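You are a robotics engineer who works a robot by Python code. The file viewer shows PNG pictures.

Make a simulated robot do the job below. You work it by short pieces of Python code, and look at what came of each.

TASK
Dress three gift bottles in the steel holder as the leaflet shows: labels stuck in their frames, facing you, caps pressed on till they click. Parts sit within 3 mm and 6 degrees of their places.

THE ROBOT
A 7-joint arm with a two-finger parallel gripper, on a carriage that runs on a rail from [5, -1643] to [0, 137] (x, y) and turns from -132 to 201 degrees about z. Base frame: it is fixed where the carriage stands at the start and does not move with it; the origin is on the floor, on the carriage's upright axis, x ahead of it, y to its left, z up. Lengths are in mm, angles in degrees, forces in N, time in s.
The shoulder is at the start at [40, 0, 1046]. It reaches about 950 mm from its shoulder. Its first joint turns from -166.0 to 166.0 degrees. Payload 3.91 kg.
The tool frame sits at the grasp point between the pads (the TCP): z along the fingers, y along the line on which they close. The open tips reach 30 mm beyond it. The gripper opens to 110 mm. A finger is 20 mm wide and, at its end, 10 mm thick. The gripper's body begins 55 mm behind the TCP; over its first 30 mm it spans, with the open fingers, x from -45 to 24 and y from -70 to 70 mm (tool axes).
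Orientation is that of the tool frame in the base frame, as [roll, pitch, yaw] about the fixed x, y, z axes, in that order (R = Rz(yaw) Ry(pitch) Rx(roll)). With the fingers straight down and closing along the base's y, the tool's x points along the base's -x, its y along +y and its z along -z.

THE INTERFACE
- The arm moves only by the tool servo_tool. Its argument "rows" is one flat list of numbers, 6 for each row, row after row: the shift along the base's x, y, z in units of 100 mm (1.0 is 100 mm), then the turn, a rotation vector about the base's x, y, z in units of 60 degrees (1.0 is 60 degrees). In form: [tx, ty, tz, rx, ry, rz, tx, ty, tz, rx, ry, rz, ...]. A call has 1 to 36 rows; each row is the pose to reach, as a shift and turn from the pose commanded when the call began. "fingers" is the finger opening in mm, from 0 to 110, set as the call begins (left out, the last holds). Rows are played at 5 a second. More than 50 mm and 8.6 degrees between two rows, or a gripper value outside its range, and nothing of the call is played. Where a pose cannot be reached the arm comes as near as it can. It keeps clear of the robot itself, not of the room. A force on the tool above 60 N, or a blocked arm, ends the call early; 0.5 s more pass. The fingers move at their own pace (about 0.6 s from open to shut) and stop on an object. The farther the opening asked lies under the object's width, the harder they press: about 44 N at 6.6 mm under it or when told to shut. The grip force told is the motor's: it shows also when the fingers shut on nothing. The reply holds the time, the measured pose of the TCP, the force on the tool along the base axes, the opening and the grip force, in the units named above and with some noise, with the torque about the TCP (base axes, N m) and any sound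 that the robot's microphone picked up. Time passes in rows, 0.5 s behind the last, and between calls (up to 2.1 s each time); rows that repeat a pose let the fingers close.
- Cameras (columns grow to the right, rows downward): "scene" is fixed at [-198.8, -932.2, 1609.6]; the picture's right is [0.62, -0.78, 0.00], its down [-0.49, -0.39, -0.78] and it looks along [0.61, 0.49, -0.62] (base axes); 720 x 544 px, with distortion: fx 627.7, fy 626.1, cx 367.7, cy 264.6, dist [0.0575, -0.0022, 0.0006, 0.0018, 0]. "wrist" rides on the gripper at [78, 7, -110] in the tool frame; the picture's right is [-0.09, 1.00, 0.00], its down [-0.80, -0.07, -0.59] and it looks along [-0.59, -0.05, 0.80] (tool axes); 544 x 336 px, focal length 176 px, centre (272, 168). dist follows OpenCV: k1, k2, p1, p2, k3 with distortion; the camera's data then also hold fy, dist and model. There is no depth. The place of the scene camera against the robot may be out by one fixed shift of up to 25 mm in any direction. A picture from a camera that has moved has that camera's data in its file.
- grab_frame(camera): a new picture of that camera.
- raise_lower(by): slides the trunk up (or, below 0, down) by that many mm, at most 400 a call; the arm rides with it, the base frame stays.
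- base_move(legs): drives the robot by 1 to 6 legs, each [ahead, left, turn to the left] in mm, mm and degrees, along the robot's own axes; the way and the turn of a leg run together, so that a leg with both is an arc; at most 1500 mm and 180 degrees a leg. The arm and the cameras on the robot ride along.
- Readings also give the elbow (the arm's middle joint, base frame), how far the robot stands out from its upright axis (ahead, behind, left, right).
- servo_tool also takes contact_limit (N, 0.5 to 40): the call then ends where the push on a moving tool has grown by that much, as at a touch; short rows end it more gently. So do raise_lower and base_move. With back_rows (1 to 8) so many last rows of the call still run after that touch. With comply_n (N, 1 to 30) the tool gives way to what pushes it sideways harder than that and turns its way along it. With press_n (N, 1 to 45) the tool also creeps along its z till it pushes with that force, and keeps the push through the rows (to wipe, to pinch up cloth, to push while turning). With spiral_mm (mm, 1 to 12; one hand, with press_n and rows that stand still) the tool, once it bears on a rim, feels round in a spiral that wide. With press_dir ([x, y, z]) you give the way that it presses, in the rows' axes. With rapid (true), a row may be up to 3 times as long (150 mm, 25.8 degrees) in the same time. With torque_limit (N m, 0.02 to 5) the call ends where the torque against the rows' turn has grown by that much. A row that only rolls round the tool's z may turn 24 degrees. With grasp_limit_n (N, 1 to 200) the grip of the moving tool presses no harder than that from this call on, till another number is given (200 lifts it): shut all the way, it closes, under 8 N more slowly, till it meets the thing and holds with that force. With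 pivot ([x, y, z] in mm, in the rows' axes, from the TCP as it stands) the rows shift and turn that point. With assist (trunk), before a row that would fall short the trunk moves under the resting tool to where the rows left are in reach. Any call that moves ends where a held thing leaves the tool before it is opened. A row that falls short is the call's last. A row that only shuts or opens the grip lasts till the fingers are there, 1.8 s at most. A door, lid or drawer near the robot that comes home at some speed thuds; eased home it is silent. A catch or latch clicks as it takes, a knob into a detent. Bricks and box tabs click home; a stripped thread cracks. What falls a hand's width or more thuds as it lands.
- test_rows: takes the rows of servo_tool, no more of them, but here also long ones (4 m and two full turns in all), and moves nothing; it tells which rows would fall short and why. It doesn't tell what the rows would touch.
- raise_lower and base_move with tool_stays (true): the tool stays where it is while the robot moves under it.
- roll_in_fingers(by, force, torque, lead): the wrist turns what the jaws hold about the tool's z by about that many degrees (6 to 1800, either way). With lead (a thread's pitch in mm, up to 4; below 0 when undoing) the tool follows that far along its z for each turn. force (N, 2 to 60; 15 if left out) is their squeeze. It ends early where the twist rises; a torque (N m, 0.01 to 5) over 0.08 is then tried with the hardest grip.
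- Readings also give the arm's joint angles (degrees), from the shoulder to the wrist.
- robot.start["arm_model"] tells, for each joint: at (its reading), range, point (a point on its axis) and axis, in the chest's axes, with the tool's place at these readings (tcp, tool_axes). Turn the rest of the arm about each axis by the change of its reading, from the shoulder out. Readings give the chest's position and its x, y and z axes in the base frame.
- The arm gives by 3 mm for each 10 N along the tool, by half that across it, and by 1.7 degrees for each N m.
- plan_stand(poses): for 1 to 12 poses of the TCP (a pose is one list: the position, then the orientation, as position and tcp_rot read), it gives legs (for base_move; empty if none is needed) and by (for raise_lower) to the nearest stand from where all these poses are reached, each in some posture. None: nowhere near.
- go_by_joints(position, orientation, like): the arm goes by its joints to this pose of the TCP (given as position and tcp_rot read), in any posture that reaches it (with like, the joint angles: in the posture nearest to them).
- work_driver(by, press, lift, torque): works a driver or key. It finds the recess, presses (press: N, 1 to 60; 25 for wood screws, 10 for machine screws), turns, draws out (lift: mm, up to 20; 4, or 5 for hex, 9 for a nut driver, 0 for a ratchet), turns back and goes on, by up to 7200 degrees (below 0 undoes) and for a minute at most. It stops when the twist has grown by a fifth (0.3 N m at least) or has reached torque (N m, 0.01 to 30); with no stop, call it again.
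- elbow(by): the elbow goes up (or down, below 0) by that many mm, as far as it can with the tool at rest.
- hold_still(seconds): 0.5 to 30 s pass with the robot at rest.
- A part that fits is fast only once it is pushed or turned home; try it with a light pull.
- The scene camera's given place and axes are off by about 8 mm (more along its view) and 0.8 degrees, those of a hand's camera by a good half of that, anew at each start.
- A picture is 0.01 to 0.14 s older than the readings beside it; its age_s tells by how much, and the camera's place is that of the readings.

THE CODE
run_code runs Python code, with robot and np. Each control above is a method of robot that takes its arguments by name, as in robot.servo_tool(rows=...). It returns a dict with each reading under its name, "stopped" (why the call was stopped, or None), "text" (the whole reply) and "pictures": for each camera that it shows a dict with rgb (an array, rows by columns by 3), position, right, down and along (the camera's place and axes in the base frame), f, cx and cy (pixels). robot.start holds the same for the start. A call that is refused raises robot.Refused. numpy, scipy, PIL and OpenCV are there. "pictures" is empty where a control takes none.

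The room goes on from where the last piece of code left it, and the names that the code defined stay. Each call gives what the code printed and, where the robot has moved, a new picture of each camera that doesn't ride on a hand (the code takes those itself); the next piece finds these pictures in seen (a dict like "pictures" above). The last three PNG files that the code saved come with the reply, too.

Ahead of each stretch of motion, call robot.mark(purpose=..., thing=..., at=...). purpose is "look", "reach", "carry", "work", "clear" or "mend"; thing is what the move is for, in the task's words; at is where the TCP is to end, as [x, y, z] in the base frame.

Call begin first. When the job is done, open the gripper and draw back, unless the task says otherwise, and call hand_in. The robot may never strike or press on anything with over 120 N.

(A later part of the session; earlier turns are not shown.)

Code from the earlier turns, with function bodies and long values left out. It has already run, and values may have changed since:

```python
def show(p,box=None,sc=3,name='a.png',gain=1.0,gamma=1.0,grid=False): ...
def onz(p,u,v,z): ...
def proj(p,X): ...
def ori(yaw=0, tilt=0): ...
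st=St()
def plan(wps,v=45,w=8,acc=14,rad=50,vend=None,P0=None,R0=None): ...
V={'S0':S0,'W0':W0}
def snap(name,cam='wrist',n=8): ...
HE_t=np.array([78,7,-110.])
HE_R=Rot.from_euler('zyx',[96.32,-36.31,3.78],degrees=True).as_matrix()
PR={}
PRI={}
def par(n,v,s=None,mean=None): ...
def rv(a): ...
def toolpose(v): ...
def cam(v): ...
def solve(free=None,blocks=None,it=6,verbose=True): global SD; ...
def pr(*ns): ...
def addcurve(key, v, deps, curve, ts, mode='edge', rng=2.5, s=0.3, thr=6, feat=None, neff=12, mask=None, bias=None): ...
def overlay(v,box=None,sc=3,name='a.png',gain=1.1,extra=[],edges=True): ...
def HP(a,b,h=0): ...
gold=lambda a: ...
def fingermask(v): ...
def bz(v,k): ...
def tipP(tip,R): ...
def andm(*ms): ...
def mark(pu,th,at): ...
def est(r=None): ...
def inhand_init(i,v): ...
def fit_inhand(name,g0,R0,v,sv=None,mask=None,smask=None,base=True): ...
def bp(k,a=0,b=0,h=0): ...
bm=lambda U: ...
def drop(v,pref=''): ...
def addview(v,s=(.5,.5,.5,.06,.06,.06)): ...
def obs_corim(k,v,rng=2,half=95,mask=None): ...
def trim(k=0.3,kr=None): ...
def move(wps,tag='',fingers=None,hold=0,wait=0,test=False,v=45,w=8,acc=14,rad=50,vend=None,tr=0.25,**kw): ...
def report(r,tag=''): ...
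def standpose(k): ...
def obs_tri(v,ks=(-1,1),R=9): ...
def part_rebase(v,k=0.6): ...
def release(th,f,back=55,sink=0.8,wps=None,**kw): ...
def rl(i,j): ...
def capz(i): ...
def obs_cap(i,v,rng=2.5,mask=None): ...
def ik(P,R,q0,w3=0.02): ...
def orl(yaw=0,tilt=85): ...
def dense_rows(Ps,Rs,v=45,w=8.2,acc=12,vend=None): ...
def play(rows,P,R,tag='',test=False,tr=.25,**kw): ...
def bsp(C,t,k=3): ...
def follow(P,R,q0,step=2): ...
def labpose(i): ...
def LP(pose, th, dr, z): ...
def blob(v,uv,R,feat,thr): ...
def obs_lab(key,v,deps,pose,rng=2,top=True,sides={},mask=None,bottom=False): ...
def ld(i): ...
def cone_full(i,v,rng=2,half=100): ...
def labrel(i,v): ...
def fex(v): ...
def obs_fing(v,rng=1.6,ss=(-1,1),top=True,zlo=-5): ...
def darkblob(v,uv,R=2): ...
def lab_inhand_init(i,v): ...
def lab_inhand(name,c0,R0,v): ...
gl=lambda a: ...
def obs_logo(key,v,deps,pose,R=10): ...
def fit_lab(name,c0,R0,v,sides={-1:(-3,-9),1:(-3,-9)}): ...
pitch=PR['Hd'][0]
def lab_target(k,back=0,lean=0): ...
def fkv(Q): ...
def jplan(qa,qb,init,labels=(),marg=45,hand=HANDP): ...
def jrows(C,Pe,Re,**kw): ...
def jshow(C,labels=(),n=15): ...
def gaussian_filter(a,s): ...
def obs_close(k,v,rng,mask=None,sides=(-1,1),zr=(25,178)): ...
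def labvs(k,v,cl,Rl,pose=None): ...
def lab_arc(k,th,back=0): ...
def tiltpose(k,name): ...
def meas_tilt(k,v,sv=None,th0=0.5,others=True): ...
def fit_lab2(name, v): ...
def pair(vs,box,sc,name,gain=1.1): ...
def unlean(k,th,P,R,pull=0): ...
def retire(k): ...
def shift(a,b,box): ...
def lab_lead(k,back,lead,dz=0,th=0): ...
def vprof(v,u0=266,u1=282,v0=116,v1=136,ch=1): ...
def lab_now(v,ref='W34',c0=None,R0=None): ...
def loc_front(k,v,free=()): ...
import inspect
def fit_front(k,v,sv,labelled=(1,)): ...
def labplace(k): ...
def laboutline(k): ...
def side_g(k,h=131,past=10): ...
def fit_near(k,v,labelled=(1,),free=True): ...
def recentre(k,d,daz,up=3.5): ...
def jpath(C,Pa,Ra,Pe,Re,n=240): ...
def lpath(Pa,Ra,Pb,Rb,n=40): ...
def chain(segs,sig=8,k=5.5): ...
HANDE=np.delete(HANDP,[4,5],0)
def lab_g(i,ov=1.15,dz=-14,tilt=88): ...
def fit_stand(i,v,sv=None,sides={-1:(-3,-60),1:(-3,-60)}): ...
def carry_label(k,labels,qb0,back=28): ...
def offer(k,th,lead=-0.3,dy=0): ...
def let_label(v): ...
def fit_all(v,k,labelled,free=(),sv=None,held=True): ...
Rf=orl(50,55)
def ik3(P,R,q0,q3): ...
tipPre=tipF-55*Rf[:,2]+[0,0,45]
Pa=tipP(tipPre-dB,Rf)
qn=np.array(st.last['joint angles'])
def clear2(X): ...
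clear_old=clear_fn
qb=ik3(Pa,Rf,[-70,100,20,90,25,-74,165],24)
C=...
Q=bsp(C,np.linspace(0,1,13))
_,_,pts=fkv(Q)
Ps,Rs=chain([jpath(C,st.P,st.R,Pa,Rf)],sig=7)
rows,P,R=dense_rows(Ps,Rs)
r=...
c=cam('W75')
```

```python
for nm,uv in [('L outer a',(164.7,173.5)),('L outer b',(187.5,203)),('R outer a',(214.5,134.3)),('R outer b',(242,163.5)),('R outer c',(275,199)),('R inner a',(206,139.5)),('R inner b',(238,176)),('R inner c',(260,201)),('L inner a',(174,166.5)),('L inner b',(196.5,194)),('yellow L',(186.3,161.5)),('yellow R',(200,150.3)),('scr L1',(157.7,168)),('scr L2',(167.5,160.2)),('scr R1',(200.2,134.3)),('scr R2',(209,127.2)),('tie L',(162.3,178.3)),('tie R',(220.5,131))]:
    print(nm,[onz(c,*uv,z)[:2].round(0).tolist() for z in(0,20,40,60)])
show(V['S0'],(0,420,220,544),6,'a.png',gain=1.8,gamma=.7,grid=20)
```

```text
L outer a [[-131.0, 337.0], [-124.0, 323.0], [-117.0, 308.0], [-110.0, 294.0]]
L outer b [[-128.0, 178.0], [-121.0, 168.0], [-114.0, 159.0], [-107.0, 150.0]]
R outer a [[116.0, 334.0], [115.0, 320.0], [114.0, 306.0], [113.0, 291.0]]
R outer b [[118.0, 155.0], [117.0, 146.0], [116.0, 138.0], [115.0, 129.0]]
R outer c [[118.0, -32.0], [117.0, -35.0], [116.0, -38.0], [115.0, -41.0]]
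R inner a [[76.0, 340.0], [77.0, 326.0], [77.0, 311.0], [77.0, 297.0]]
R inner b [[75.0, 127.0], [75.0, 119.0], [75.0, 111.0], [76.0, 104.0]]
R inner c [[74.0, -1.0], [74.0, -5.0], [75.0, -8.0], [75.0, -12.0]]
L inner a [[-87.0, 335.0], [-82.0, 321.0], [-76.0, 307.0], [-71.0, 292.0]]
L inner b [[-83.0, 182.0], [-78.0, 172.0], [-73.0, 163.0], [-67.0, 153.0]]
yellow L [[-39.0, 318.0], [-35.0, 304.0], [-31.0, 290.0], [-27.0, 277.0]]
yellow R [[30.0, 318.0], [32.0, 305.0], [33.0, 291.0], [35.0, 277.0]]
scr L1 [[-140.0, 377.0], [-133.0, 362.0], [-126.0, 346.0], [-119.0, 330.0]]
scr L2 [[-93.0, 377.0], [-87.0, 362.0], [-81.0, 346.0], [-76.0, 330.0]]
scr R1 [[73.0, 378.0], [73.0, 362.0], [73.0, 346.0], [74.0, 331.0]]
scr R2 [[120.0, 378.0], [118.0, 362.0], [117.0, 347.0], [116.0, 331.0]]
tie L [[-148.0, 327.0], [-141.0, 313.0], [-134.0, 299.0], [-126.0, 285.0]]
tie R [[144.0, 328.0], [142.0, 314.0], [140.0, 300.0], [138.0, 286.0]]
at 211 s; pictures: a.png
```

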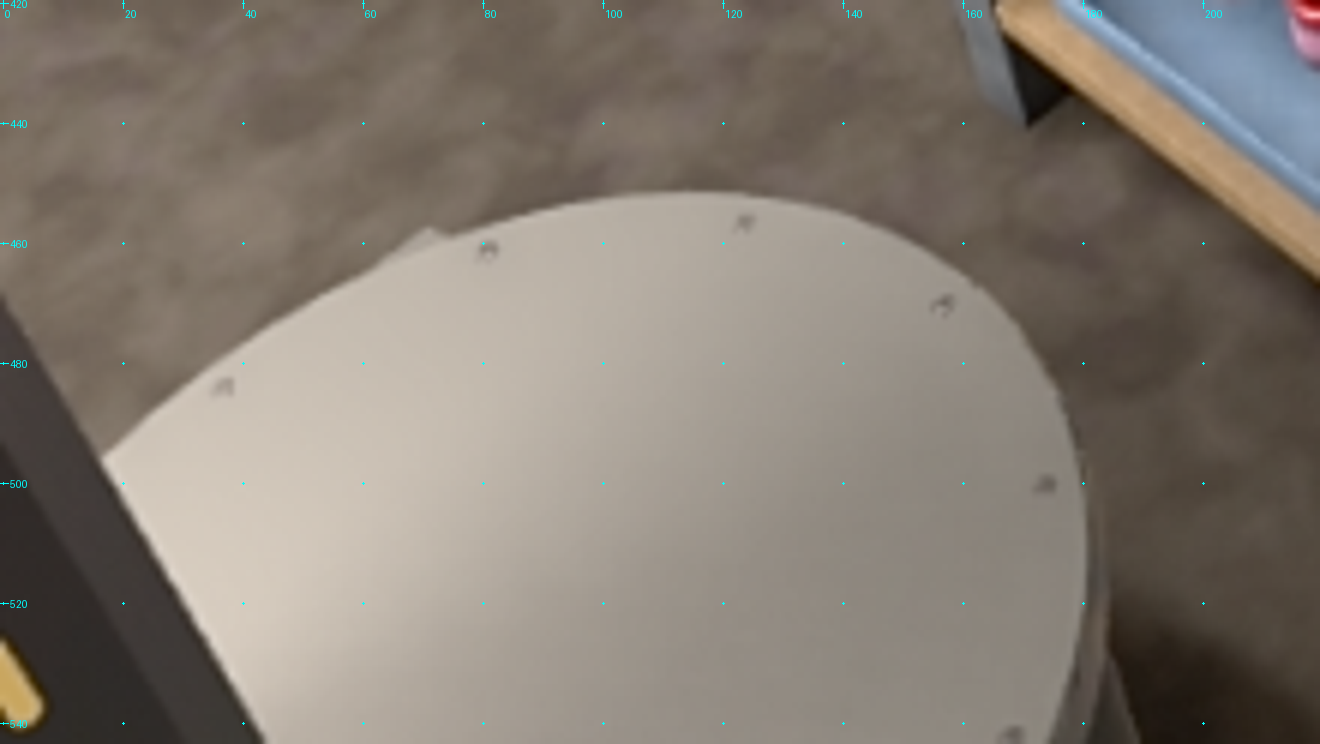

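```python
c_before=np.array(st.last['chest position'])
r=robot.raise_lower(by=-400);st.P=st.P+np.array(r['chest position'])-c_before;report(r,'trunk');print(r['text']);CH=np.array(r['chest position'])
snap('W76',n=12);addview('W76');snap('S76','scene');overlay('W76',(100,40,444,240),4,'a.png',gain=1.3)
```

```text
trunk t 216.0 [110.8 -84.2 104.8] d [ 0.1  0.7 -0.2] dr [-0.2  0.   0.2] F [0.4, 0.4, 0.7] M [0.02, 0.01, 0.0] gap 66.5 gf 0.0 q [-63, 102, 26, 102, 20, -85, 161]  
time_s: 216.0
position: [111.0, -85.5, 105.0]
tcp_rot: [179.8, -54.8, 50.4]
force: [0.4, 0.4, 0.7]
moment: [0.02, 0.01, 0.0]
finger_gap: 66.5
gripper_force: 0.0
joint angles: [-63.4, 102.2, 25.5, 102.4, 19.9, -85.4, 161.2]
elbow: [191.8, -186.0, 530.6]
trunk travel left (down, up): [-89.0, 501.0]
robot x, y, heading: [3.5, -519.1, -0.1]
stands out: [269.0, 209.0, 866.0, 1334.0]
chest position: [1.3, -519.2, 645.4]
chest axes: [[1.0, -0.0007, 0.0], [0.0007, 1.0, 0.0], [0.0, 0.0, 1.0]]
at 216 s; pictures: scene, a.png
```

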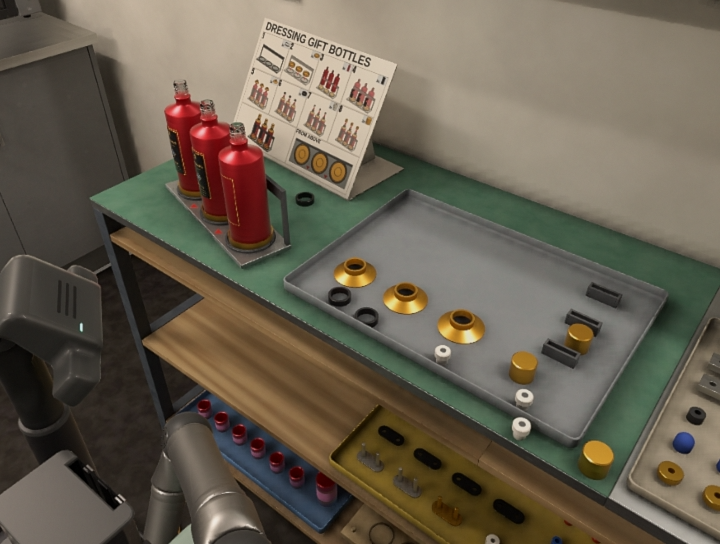

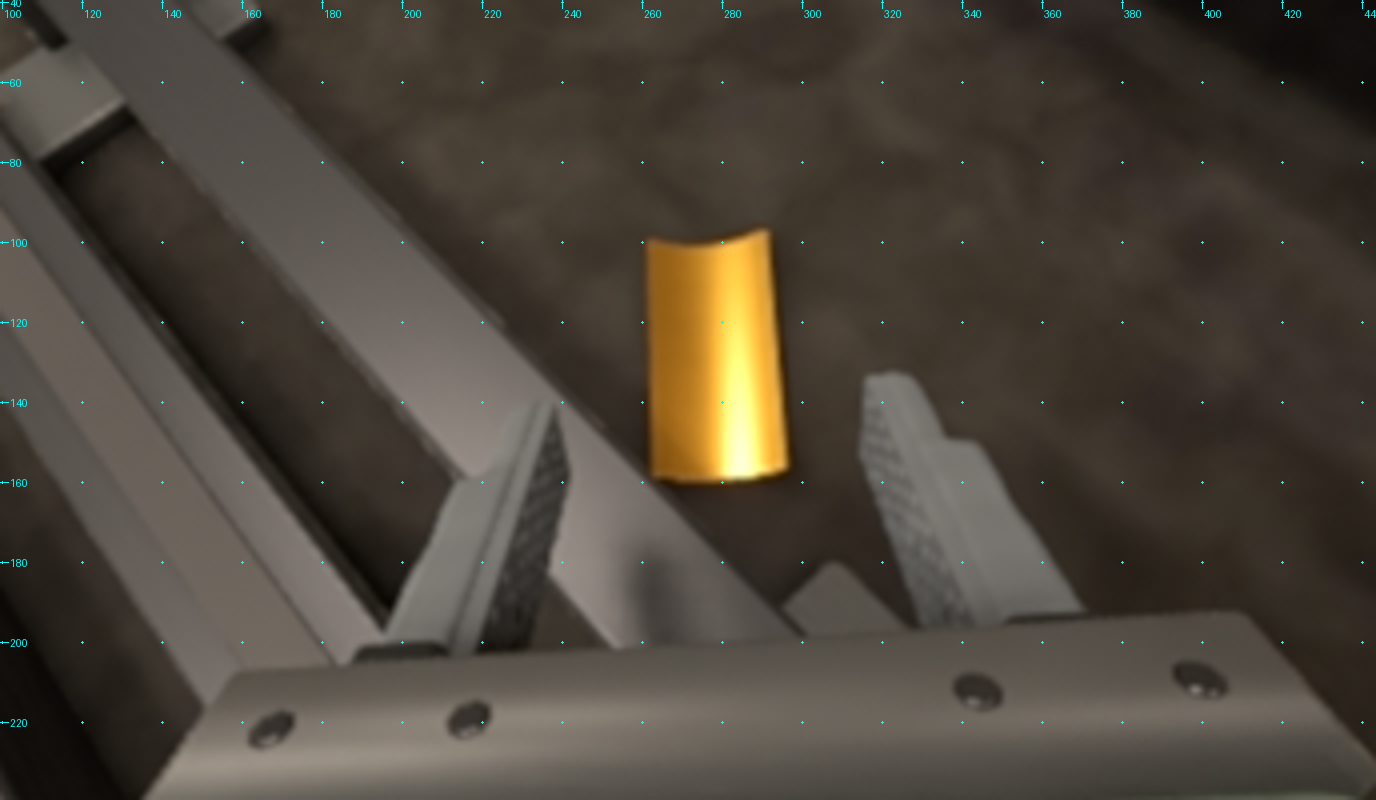

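```python
c=cam('W76')
for nm,uv in [('outer',(262.5,160.5)),('outer',(300,199)),('outer',(225,121)),('inner',(236.3,182)),('inner',(255,202)),('inner',(200,143))]:
    print(nm,[onz(c,*uv,z)[:2].round(1).tolist() for z in(10,20,30,40,50)])
def lying(name):
    def f():
        x,y,z,a,ro=PR[name];u=np.array([np.cos(np.radians(a)),np.sin(np.radians(a)),0]);Z=np.array([0,0,1.])
        R=np.c_[-Z,np.cross(u,Z),-u];ctr=np.array([x,y,z+41]);R=rv(ro*u)@R
        return ctr+R@[np.sqrt(41**2-22.16**2),0,48.1],R
    return f
def obs_lying(name,v,rng,mask=None,ends=(0,1),zr=(-3,-93)):
    p=lying(name);m=andm(fingermask(v),mask,lambda U:U[:,0]>-1);c_,R_=p();d=R_.T@(cam(v)['position']-c_)
    for s in(-1,1):
        dr=1 if (-s*d[1]+22)/(-d[0])>0.65 else 0
        addcurve(name+'s%d'%s,v,[name],lambda t,s=s,dr=dr:LP(p,s,dr,zr[0]+(zr[1]-zr[0])*t),np.linspace(0,1,30),'edge',rng,feat=gold,mask=m,thr=4,neff=8,bias=bz(v,'gold'))
    for e in ends:
        z=-96.2*e;dr=0 if (d[2]>0 and e==0) or (d[2]<-96 and e==1) else 1
        addcurve(name+'e%d'%e,v,[name],lambda t,z=z,dr=dr:LP(p,t,dr,z),np.linspace(-.85,.85,20),'edge',rng,feat=gold,mask=m,thr=4,neff=6,bias=bz(v,'gold'))
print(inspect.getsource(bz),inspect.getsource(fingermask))
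par('lf',[173,-16,0,49.5,0],[10,10,.5,5,.5])
for rng in(5,3,1.5):
    obs_lying('lf','W76',rng);solve(free=['lf','v_W76'],verbose=False)
pr('lf');print((PR['v_W76']-PRI['v_W76'][0]).round(2));overlay('W76',(230,80,330,180),10,'a.png')
```

```text
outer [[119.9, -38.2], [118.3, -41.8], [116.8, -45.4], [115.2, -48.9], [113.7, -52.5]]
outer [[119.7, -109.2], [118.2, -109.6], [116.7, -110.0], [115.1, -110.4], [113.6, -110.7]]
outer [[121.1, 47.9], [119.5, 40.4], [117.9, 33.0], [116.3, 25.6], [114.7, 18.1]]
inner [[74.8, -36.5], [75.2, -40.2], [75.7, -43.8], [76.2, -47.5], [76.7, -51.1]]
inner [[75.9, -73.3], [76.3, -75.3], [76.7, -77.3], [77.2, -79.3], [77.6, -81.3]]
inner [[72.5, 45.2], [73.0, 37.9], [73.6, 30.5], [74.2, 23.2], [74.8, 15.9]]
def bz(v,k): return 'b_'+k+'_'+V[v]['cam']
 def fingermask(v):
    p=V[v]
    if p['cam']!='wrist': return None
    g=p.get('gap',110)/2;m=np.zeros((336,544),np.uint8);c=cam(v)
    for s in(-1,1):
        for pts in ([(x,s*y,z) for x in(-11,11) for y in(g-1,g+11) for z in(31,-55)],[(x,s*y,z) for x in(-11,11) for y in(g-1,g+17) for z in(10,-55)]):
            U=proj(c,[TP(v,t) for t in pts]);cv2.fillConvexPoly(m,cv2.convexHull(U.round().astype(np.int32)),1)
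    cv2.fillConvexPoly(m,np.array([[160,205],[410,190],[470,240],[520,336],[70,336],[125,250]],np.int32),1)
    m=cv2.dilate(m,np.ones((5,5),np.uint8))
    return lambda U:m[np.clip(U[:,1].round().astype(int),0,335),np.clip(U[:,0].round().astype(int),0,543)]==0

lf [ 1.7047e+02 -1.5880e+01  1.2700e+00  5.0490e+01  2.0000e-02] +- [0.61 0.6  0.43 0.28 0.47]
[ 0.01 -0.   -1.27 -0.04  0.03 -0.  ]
at 216 s; pictures: a.png
```

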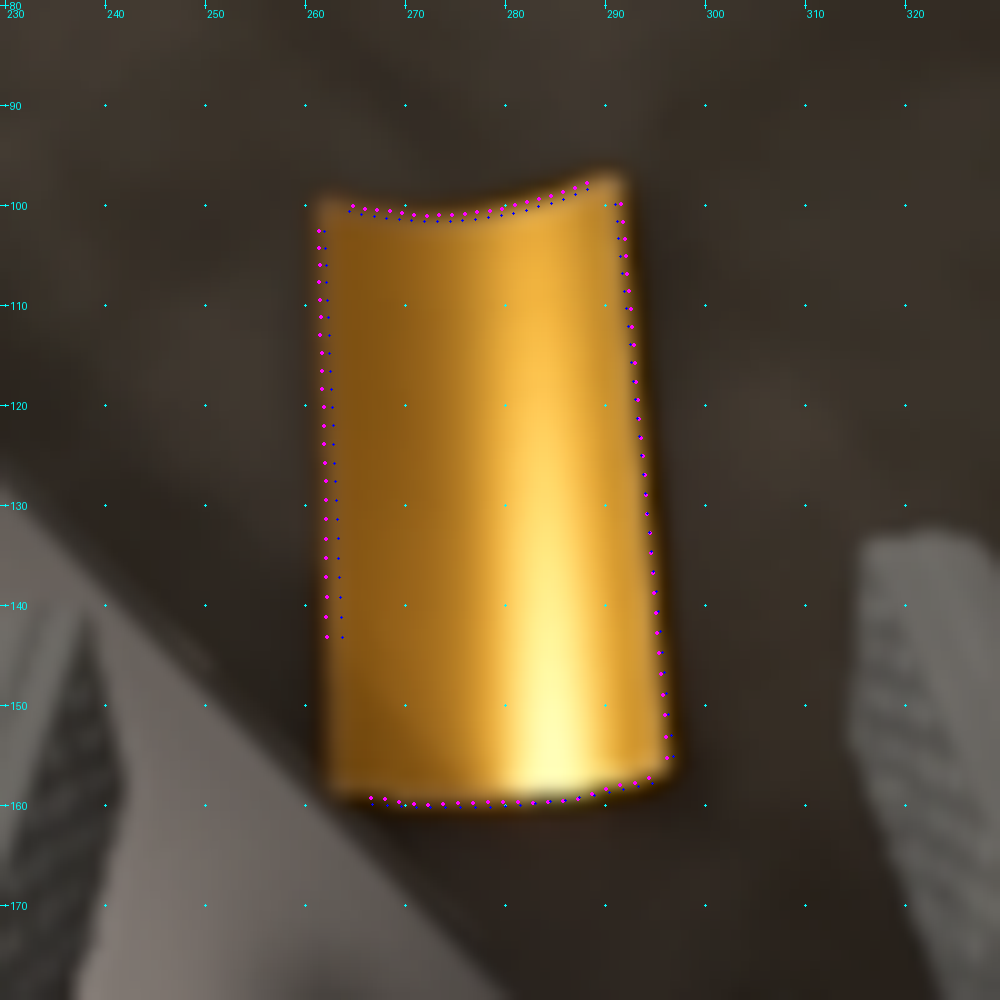

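```python
def obs_lying(name,v,rng,mask=None,ends=(0,1),zr=(-3,-93)):
    p=lying(name);m=andm(fingermask(v),mask,lambda U:U[:,0]>-1);c_,R_=p();d=R_.T@(cam(v)['position']-c_)
    for s in(-1,1):
        dr=1 if (-s*d[1]+22)/(-d[0])>0.65 else 0;a,b=zr[::s]
        addcurve(name+'s%d'%s,v,[name],lambda t,s=s,dr=dr,a=a,b=b:LP(p,s,dr,a+(b-a)*t),np.linspace(0,1,30),'edge',rng,feat=gold,mask=m,thr=4,neff=8,bias='b_lf')
    for e in ends:
        z=-96.2*e;dr=0 if (d[2]>0 and e==0) or (d[2]<-96 and e==1) else 1
        addcurve(name+'e%d'%e,v,[name],lambda t,z=z,dr=dr,e=e:LP(p,t*(1-2*e),dr,z),np.linspace(-.85,.85,20),'edge',rng,feat=gold,mask=m,thr=4,neff=6,bias='b_lf')
par('b_lf',0,.6)
for rng in(3,1.5):
    obs_lying('lf','W76',rng);solve(free=['lf','v_W76','b_lf'],verbose=False)
pr('lf');pr('b_lf');print((PR['v_W76']-PRI['v_W76'][0]).round(2));overlay('W76',(230,80,330,180),10,'a.png')
def floor_g(t=25,s=6,z=1.8):
    x,y,z0,a,_=PR['lf'];u=np.array([np.cos(np.radians(a)),np.sin(np.radians(a)),0]);R=orl(a,t)
    return tipP(np.array([x,y,z+10*np.sin(np.radians(t))])+s*u,R),R
Pg,Rg=floor_g();Ppre=Pg+[0,0,22]-8*Rg[:,2]
rows,P_,R_=plan([(Ppre,Rg)],v=25,w=7,acc=8)
move([(Ppre,Rg),(Pg,Rg)],'test',test=True)
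for q3 in(0,15,30): print(ik3(Pg,Rg,[-70,105,20,70,30,-20,165],q3).round(0))
```

```text
lf [ 1.7151e+02 -1.3370e+01 -1.5000e-01  4.9480e+01 -5.0000e-02] +- [0.63 0.64 0.49 0.23 0.47]
b_lf [0.72] +- [0.08]
[ 0.   -0.01  0.15  0.01 -0.01 -0.  ]
test 8 rows every row is in reach
[-81.  95.   0.  81.  37. -22. 174.]
[-68.  97.  15.  81.  43. -31. 150.]
[-55. 102.  30.  81.  42. -41. 131.]
at 216 s; pictures: scene, a.png
```

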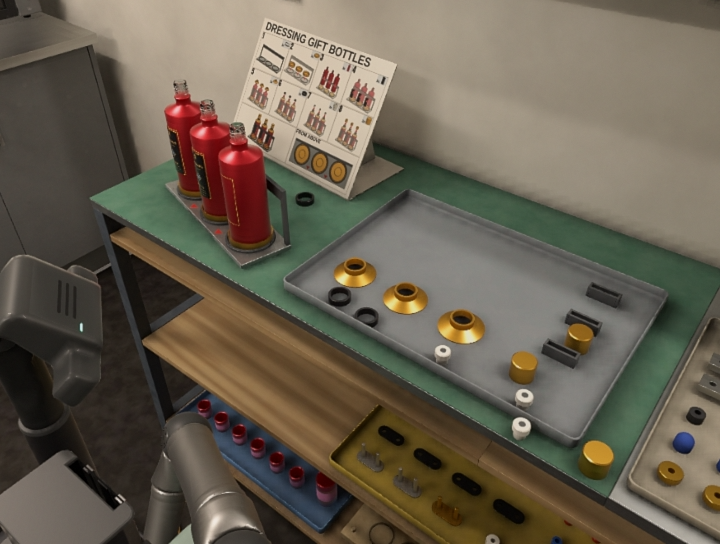

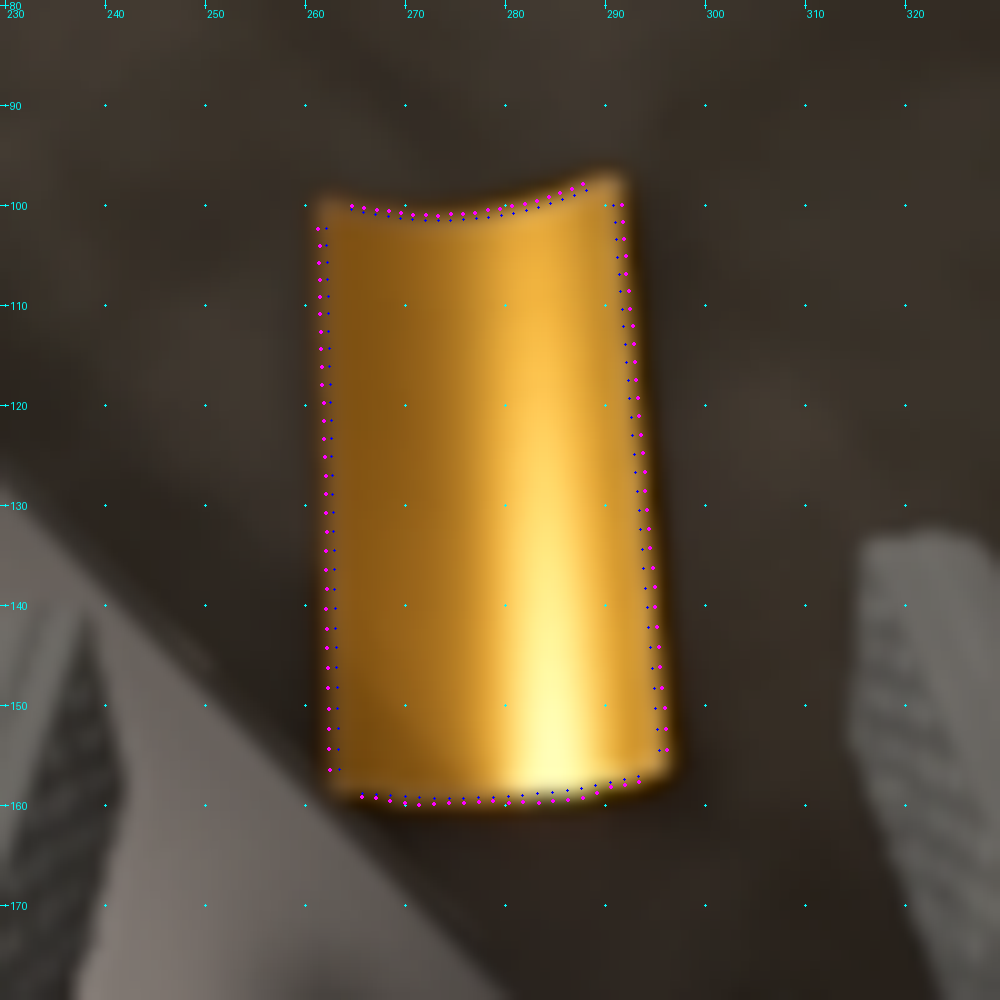

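```python
part_rebase('W76',.4)
mark('mend','label',Pg)
r=move([(Ppre,Rg),(Pg,Rg)],'at label',fingers=56,v=32,w=7.5,acc=10,rad=14,vend=(10,5))
snap('W77',n=12);addview('W77')
for rng in(3,1.5):
    obs_lying('lf','W77',rng);solve(free=['lf','v_W76','v_W77','b_lf'],verbose=False)
pr('lf');print((PR['v_W77']-PRI['v_W77'][0]).round(2))
P_,R_=toolpose('W77');c_,Rl_=lying('lf')();print('tip in label',(Rl_.T@(P_+30*R_[:,2]-c_)).round(2),'lowest corner z',(P_+R_@[-10,0,30])[2].round(1))
overlay('W77',(200,70,360,210),7,'a.png')
```

```text
at label t 218.4 [167.2 -19.3  31.7] d [ 0.  -0.8 -1.5] dr [ 0.  -0.1  0.1] F [-0.3, -0.9, -0.4] M [-0.02, -0.01, 0.02] gap 55.7 gf 0.1 q [-59, 100, 26, 81, 43, -38, 136]  
lf [ 1.7083e+02 -1.4300e+01  3.4000e-01  4.9370e+01 -1.2000e-01] +- [0.45 0.44 0.45 0.14 0.47]
[ 0.37  0.59 -0.35  0.01 -0.01  0.01]
tip in label [  2.66   0.31 -55.39] lowest corner z -0.1
at 218 s; pictures: scene, a.png
```

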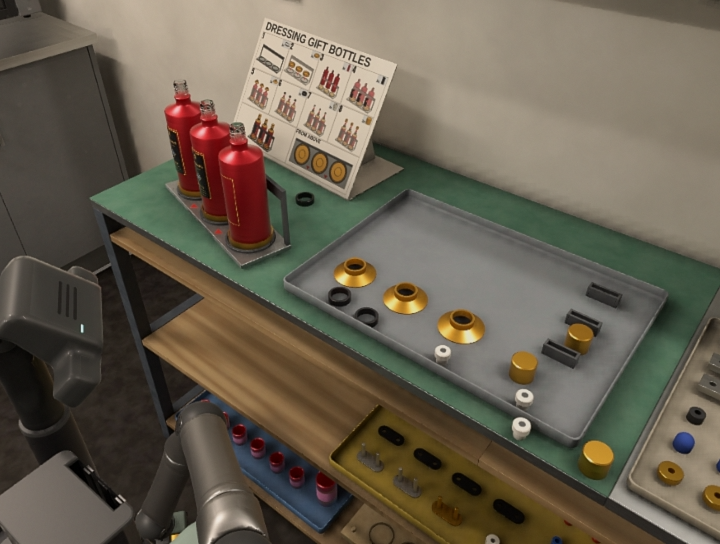

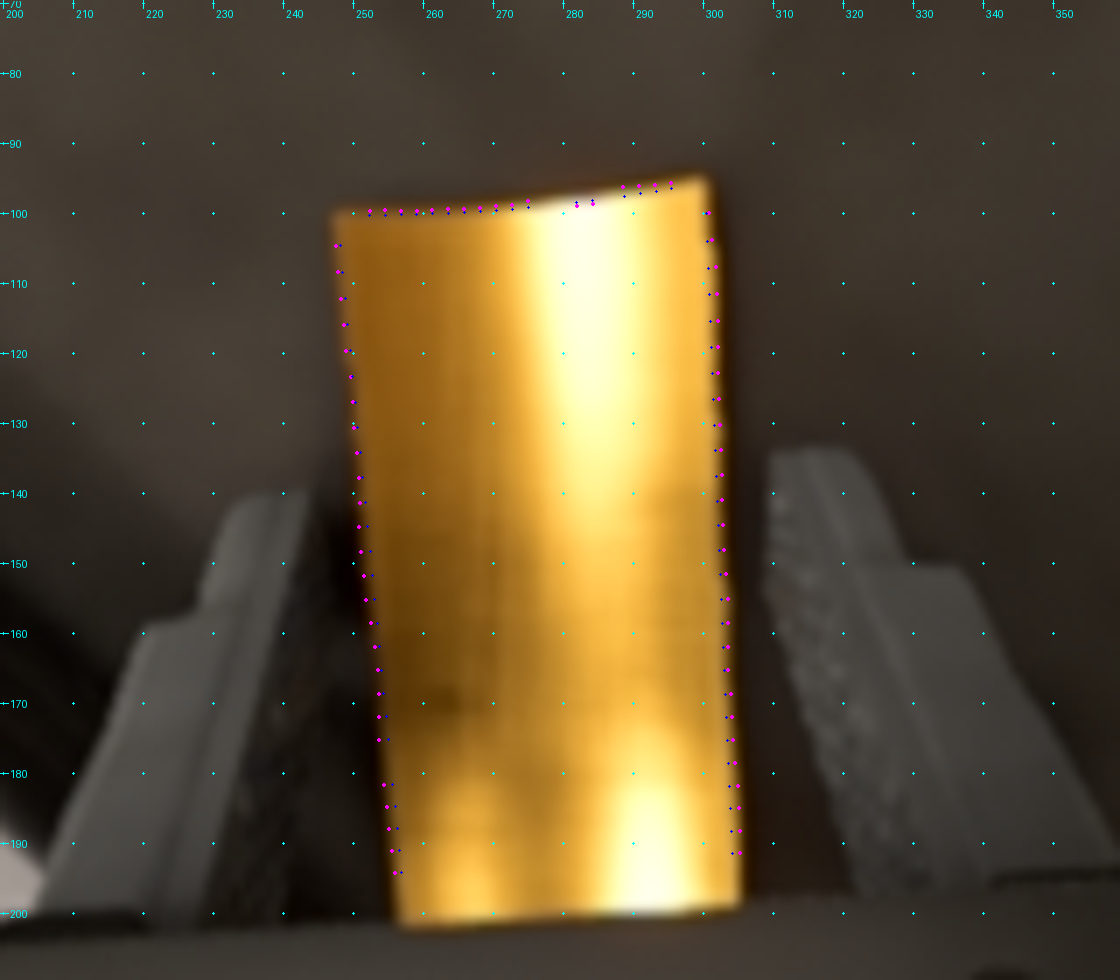

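```python
r=robot.servo_tool(rows=[0,0,.004,0,0,0]*3,fingers=30,grasp_limit_n=12);st.P=st.P+[0,0,.4];report(r,'grip')
snap('W78',n=8);addview('W78');print(shift('W77','W78',(240,85,310,125)))
if 43<r['finger_gap']<47:
    c_before=np.array(r['chest position']);mark('mend','label',st.P+[0,0,400])
    r=robot.raise_lower(by=400);st.P=st.P+np.array(r['chest position'])-c_before;report(r,'trunk');CH=np.array(r['chest position']);print(CH)
    snap('W79',n=8);addview('W79');snap('S79','scene');show(V['W79'],(200,70,360,210),7,'a.png');print(shift('W78','W79',(240,85,310,125)))
```

```text
grip t 220.0 [168.  -18.3  32.5] d [ 0.8  0.3 -0.7] dr [-0.4  0.4  0.3] F [-0.1, -0.4, -1.0] M [-0.03, -0.03, 0.03] gap 45.2 gf 11.2 q [-58, 100, 26, 81, 43, -37, 136]  ['mean force: [0.27, -0.18, -0.33]']
[ 0.46 -0.32]
trunk t 225.5 [167.7 -17.9 432.6] d [-0.4 -0.2 -2.4] dr [-0.4  0.4  0.3] F [0.0, 0.3, 0.2] M [0.0, -0.02, -0.02] gap 45.2 gf 11.7 q [-59, 100, 25, 81, 43, -37, 136]  
[   1.7 -519.2 1044.8]
[-0.01  0.03]
at 225 s; pictures: scene, a.png
```

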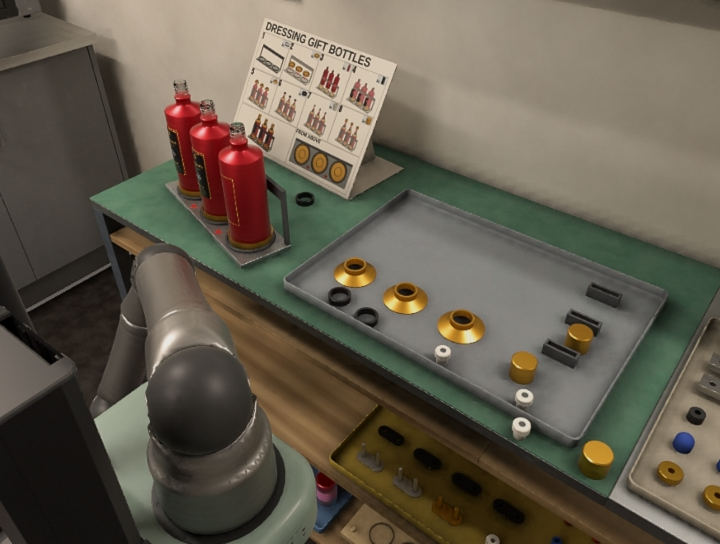

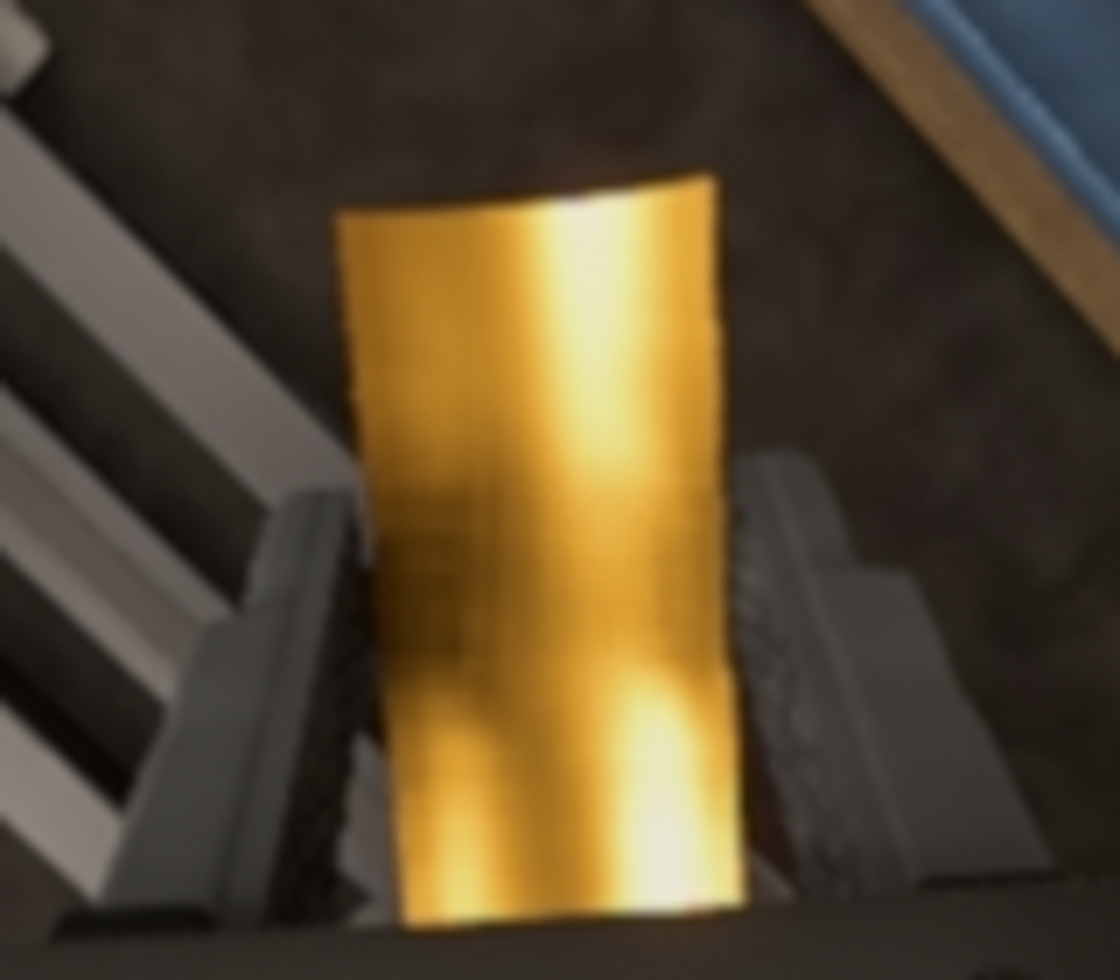

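```python
P_,R_=toolpose('W77');c_,Rl_=lying('lf')();cF,RF=R_.T@(c_-P_),R_.T@Rl_
cF[1]=0;print(cF.round(2),RF.round(3))
def clear_fn(X,labels=()):
    a=335-X[...,0];b=X[...,2]-892;d=[np.where((a>0)&(b>0),np.hypot(a,b),np.maximum(a,b))]
    def cyl(c,r,top): 
        a=np.linalg.norm(X[...,:2]-c[:2],axis=-1)-r;b=X[...,2]-top;return np.where((a>0)&(b>0),np.hypot(a,b),np.maximum(a,b))
    for k in(-1,0,1): d+=[cyl(HP(0,k*pitch),41,1065),cyl(HP(0,k*pitch),20,1115)]
    d+=[cyl(HP(50,-175),10,987),cyl(HP(50,175),10,987),cyl(np.array([740,-215]),55,1135),cyl(CH+[20,0,0],190,CH[2]-130),cyl(CH+[40,0,0],110,CH[2]+80)]
    for i in labels: d.append(cyl(PR['la%d'%i],28,952))
    return np.min(d,0)
HANDF=np.vstack([HANDE,cF,cF+RF@[0,0,-96]])
qn=np.array(st.last['joint angles'])
Rk=orl(40,-36);Pk=tipP([560,-490,1000],Rk)
qb=ik3(Pk,Rk,[-10,20,0,80,0,95,140],0);print(qb.round(0))
C=jplan(qn,qb,[[-65,70,20,100,35,-15,145],[-60,35,12,115,25,20,150],[-45,10,5,115,10,55,155],[-25,10,0,100,0,80,150]],hand=HANDF,marg=60);jshow(C,(),15)
Q=bsp(C,np.linspace(0,1,13));_,_,pts=fkv(Q);print('elbow',pts[3].round(0).tolist());print('wrist',pts[5].round(0).tolist())
trim(.6)
Ps,Rs=chain([jpath(C,st.P,st.R,Pk,Rk)],sig=7);rows,P,R=dense_rows(Ps,Rs)
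print(clear_fn(P[:,None]+np.einsum('nij,kj->nki',R,HANDF)).min(1).round(0))
t=play(rows,P,R,'test',test=True)
```

```text
[-49.02   0.     4.09] [[-0.424 -0.003 -0.905]
 [ 0.     1.    -0.003]
 [ 0.905 -0.002 -0.424]]
[-11.  43.  -0.  70. -17.  99. 153.]
[-59. 100.  25.  81.  43. -37. 136.] tip [176.  -8. 406.] z [ 0.27  0.32 -0.91] clear 128.0
[-58.  87.  20.  95.  43. -29. 142.] tip [177. -36. 467.] z [ 0.17  0.28 -0.95] clear 118.0
[-59.  75.  16. 107.  41. -20. 149.] tip [179. -66. 532.] z [ 0.08  0.23 -0.97] clear 108.0
[-59.  63.  12. 116.  37. -10. 155.] tip [178. -98. 599.] z [-0.    0.18 -0.98] clear 98.0
[-59.  52.   8. 123.  32.   2. 161.] tip [ 177. -130.  665.] z [-0.08  0.12 -0.99] clear 87.0
[-58.  41.   6. 128.  26.  14. 164.] tip [ 180. -164.  730.] z [-0.17  0.05 -0.98] clear 73.0
[-54.  31.   4. 130.  21.  28. 166.] tip [ 189. -199.  792.] z [-0.24 -0.   -0.97] clear 58.0
[-49.  23.   3. 130.  17.  42. 166.] tip [ 206. -235.  851.] z [-0.31 -0.06 -0.95] clear 56.0
[-43.  18.   2. 128.  12.  55. 165.] tip [ 230. -271.  903.] z [-0.37 -0.11 -0.92] clear 60.0
[-37.  15.   1. 123.   7.  67. 163.] tip [ 264. -308.  947.] z [-0.41 -0.16 -0.9 ] clear 62.0
[-31.  16.   0. 116.   3.  77. 160.] tip [ 310. -343.  979.] z [-0.44 -0.22 -0.87] clear 62.0
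[-26.  21.  -1. 107.  -3.  84. 158.] tip [ 367. -379.  997.] z [-0.47 -0.27 -0.84] clear 92.0
[-20.  28.  -1.  96.  -8.  90. 156.] tip [ 430. -416. 1003.] z [-0.48 -0.32 -0.82] clear 97.0
[-15.  36.  -1.  83. -12.  95. 154.] tip [ 496. -454. 1001.] z [-0.48 -0.35 -0.8 ] clear 95.0
[-11.  43.  -0.  70. -17.  99. 153.] tip [ 560. -490. 1000.] z [-0.45 -0.38 -0.81] clear 93.0
elbow [[219.0, -196.0, 946.0], [232.0, -188.0, 1040.0], [225.0, -196.0, 1133.0], [209.0, -222.0, 1217.0], [192.0, -266.0, 1288.0], [177.0, -323.0, 1343.0], [162.0, -378.0, 1379.0], [150.0, -419.0, 1397.0], [152.0, -441.0, 1402.0], [179.0, -445.0, 1394.0], [224.0, -446.0, 1372.0], [277.0, -452.0, 1337.0], [325.0, -466.0, 1296.0]]
wrist [[112.0, -84.0, 619.0], [140.0, -105.0, 700.0], [165.0, -128.0, 783.0], [187.0, -149.0, 864.0], [210.0, -171.0, 940.0], [241.0, -195.0, 1010.0], [278.0, -223.0, 1073.0], [322.0, -251.0, 1127.0], [376.0, -279.0, 1168.0], [443.0, -305.0, 1190.0], [520.0, -334.0, 1195.0], [597.0, -367.0, 1191.0], [665.0, -403.0, 1190.0]]
[127. 124. 120. 114. 108. 102.  95.  89.  81.  72.  61.  60.  56.  65.
  72.  63.  55.  62.  72.  76.  77.  76.  74.  74.  74.  74.]
test 26 rows every row is in reach
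at 225 s; pictures: scene
```

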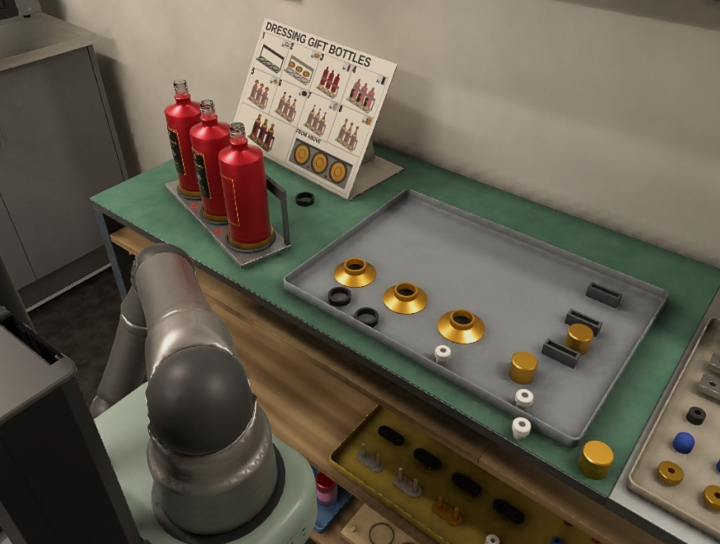

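```python
mark('mend','label',Pk)
r=play(rows,P,R,'up')
snap('S80','scene',n=16);snap('W80');addview('W80')
P_,R_=toolpose('W80');U=proj(cam('S80'),[P_+R_@cF,P_+R_@(cF+RF@[0,0,-96])]);print(U)
u0,v0=U.mean(0).round().astype(int);show(V['S80'],(u0-45,v0-45,u0+45,v0+45),10,'a.png',gain=1.6,gamma=.8,grid=20);show(V['W80'],None,2.5,'b.png');print(shift('W78','W80',(250,90,300,110)))
```

```text
up t 231.6 [ 573.  -479.2 1023.7] d [-0.5 -0.6 -0.5] dr [ 0.2 -0.4 -0. ] F [-0.6, 0.0, -0.4] M [0.01, 0.05, 0.03] gap 45.2 gf 11.2 q [-35, 51, -46, 70, 9, 97, 132]  
[[434.83923421 201.78844703]
 [428.11195067 227.25340552]]
Traceback (most recent call last):
  File "code131", line 5, in <module>
    u0,v0=U.mean(0).round().astype(int);show(V['S80'],(u0-45,v0-45,u0+45,v0+45),10,'a.png',gain=1.6,gamma=.8,grid=20);show(V['W80'],None,2.5,'b.png');print(shift('W78','W80',(250,90,300,110)))
                                                                                                                                                            ~~~~~^^^^^^^^^^^^^^^^^^^^^^^^^^^^^^
  File "code66", line 14, in shift
    M=np.eye(2,3,dtype=np.float32);cv2.findTransformECC(A,B,M,cv2.MOTION_TRANSLATION,(3,100,1e-6),None,1);return M[:,2].round(2)
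                                   ~~~~~~~~~~~~~~~~~~~~^^^^^^^^^^^^^^^^^^^^^^^^^^^^^^^^^^^^^^^^^^^^^^^^^^
cv2.error: OpenCV(4.12.0) /io/opencv/modules/video/src/ecc.cpp:589: error: (-7:Iterations do not converge) The algorithm stopped before its convergence. The correlation is going to be minimized. Images may be uncorrelated or non-overlapped in function 'findTransformECC'
at 232 s; pictures: scene, a.png, b.png
```

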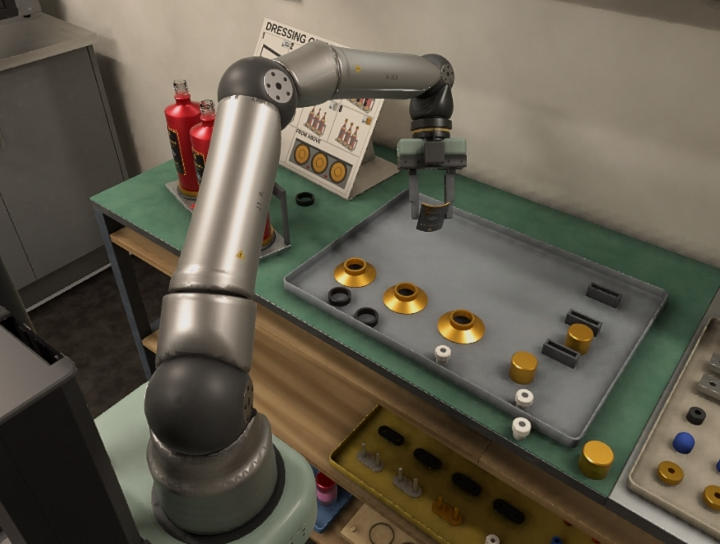

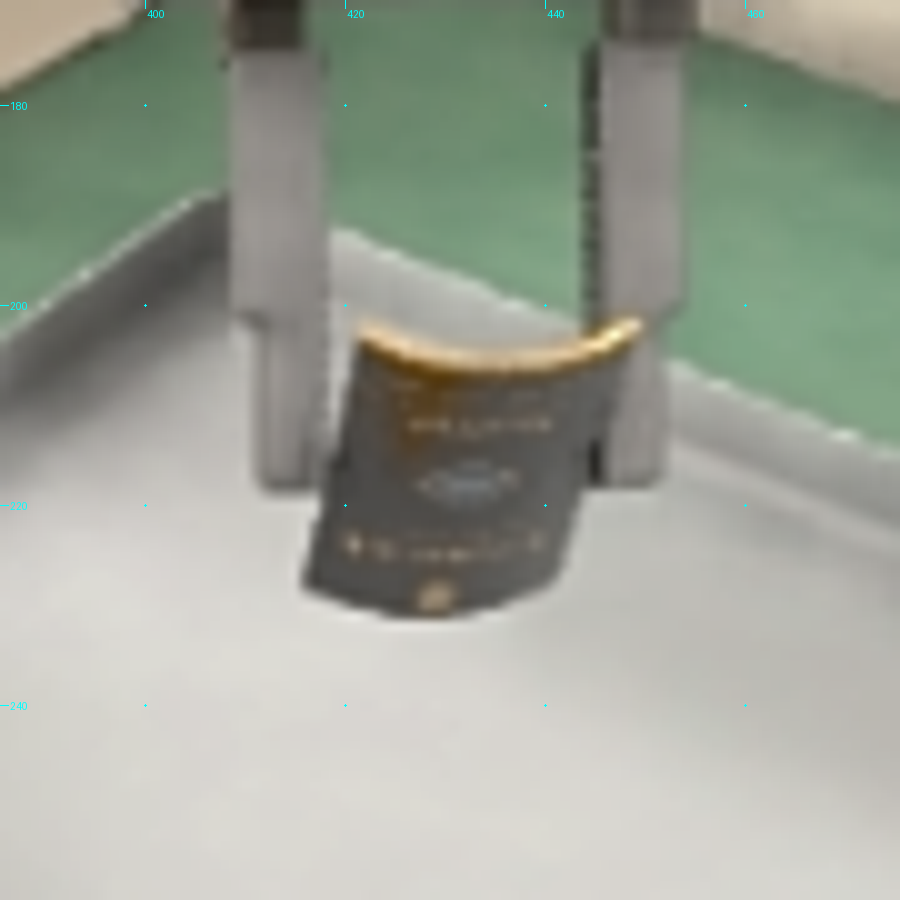

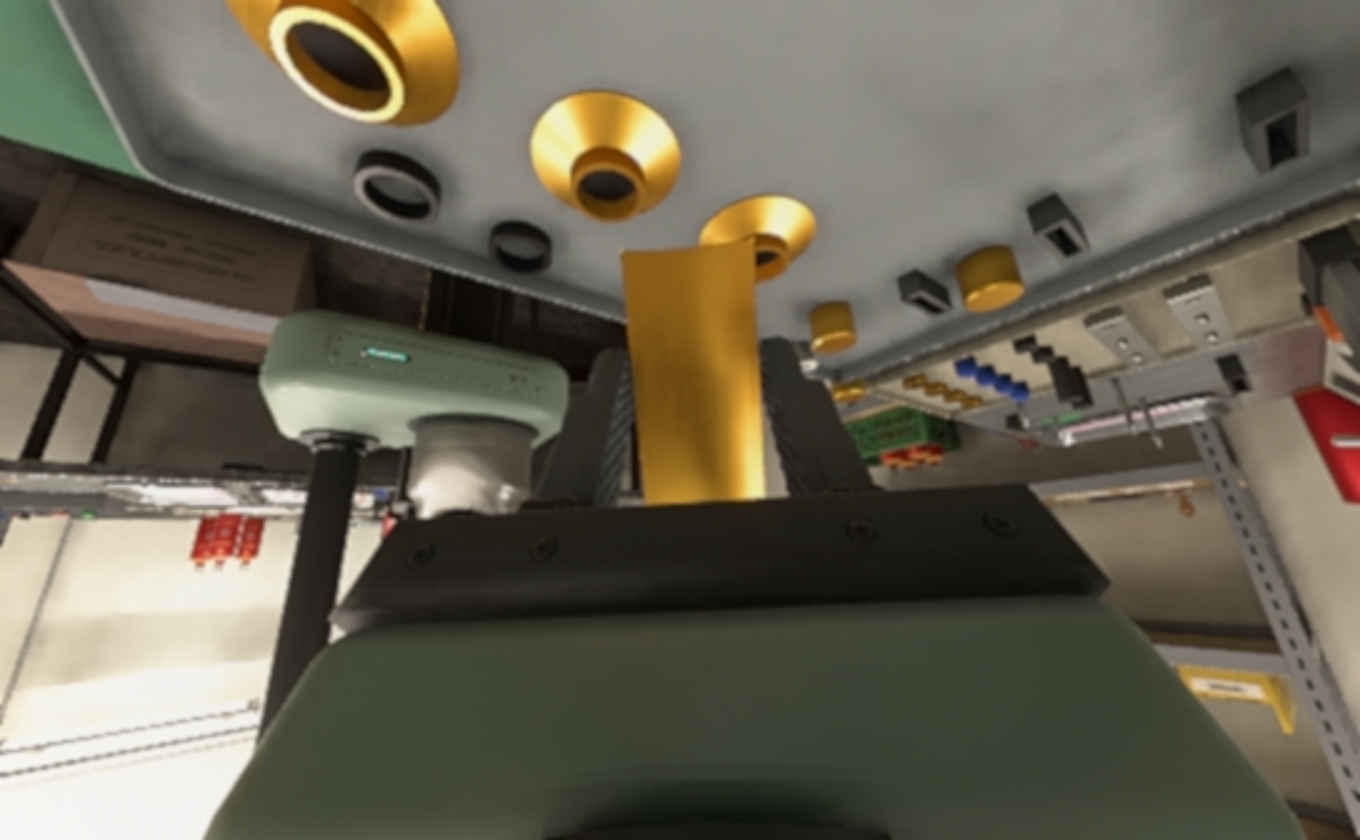

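```python
B=V['W80'];P_,R_=toolpose('W80')
def tooldraw(sv,wv,pts,box,sc,name):
    P_,R_=toolpose(wv);overlay(sv,box,sc,name,extra=[P_+np.array(pts)@R_.T],edges=False,gain=1.5)
cw=HE_t+PR['cw'][:3];Bc=HE_R@rv(PR['cw'][3:]);print(cw.round(1))
def boxpts(h,d0,d1):
    out=[]
    for t in np.linspace(0,1,8):
        for a in(-h,h):
            for b in(-h,h):
                out.append([a,b,d0+(d1-d0)*t])
            for d in(d0,d1): out+= [[a,-h+2*h*t,d],[-h+2*h*t,a,d]]
    return cw+np.array(out)@Bc.T
bp=boxpts(15,-30,0);print(bp.min(0).round(0),bp.max(0).round(0))
tooldraw('S0','W0',bp,(20,100,130,200),9,'a.png');tooldraw('S72','W72',bp,(110,135,190,225),10,'b.png')
for t in(48,50,52,55): print(t,'camera over tray',round(min(1.5+10*np.sin(np.radians(t))+(30-bp[:,2])*np.cos(np.radians(t))-bp[:,0]*np.sin(np.radians(t))),1))
for t in(50,53):
    Rs_=ori(0,-(90-t));Ps_=tipP([541,-761,935],Rs_)
    for q3 in(-30,-15,0,15,30): print(t,ik3(Ps_,Rs_,[20,45,0,60,10,105,-20],q3).round(0))
```

```text
[  80.3    2.1 -108.2]
[  67.  -14. -141.] [112.  20. -99.]
48 camera over tray 25.8
50 camera over tray 20.5
52 camera over tray 15.2
55 camera over tray 6.2
50 [  8.  62. -30.  53.   6. 106. -32.]
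50 [ 14.  59. -15.  53.  -4. 106. -26.]
50 [ 21.  59.  -0.  53. -14. 106. -20.]
50 [ 27.  59.  15.  53. -23. 108. -14.]
50 [ 33.  62.  30.  53. -33. 111.  -8.]
53 [  7.  59. -30.  56.   7. 102. -32.]
53 [ 14.  57. -15.  56.  -3. 102. -26.]
53 [ 21.  56.  -0.  56. -13. 103. -20.]
53 [ 28.  57.  15.  56. -22. 104. -14.]
53 [ 34.  59.  30.  56. -32. 107.  -8.]
at 232 s; pictures: a.png, b.png
```

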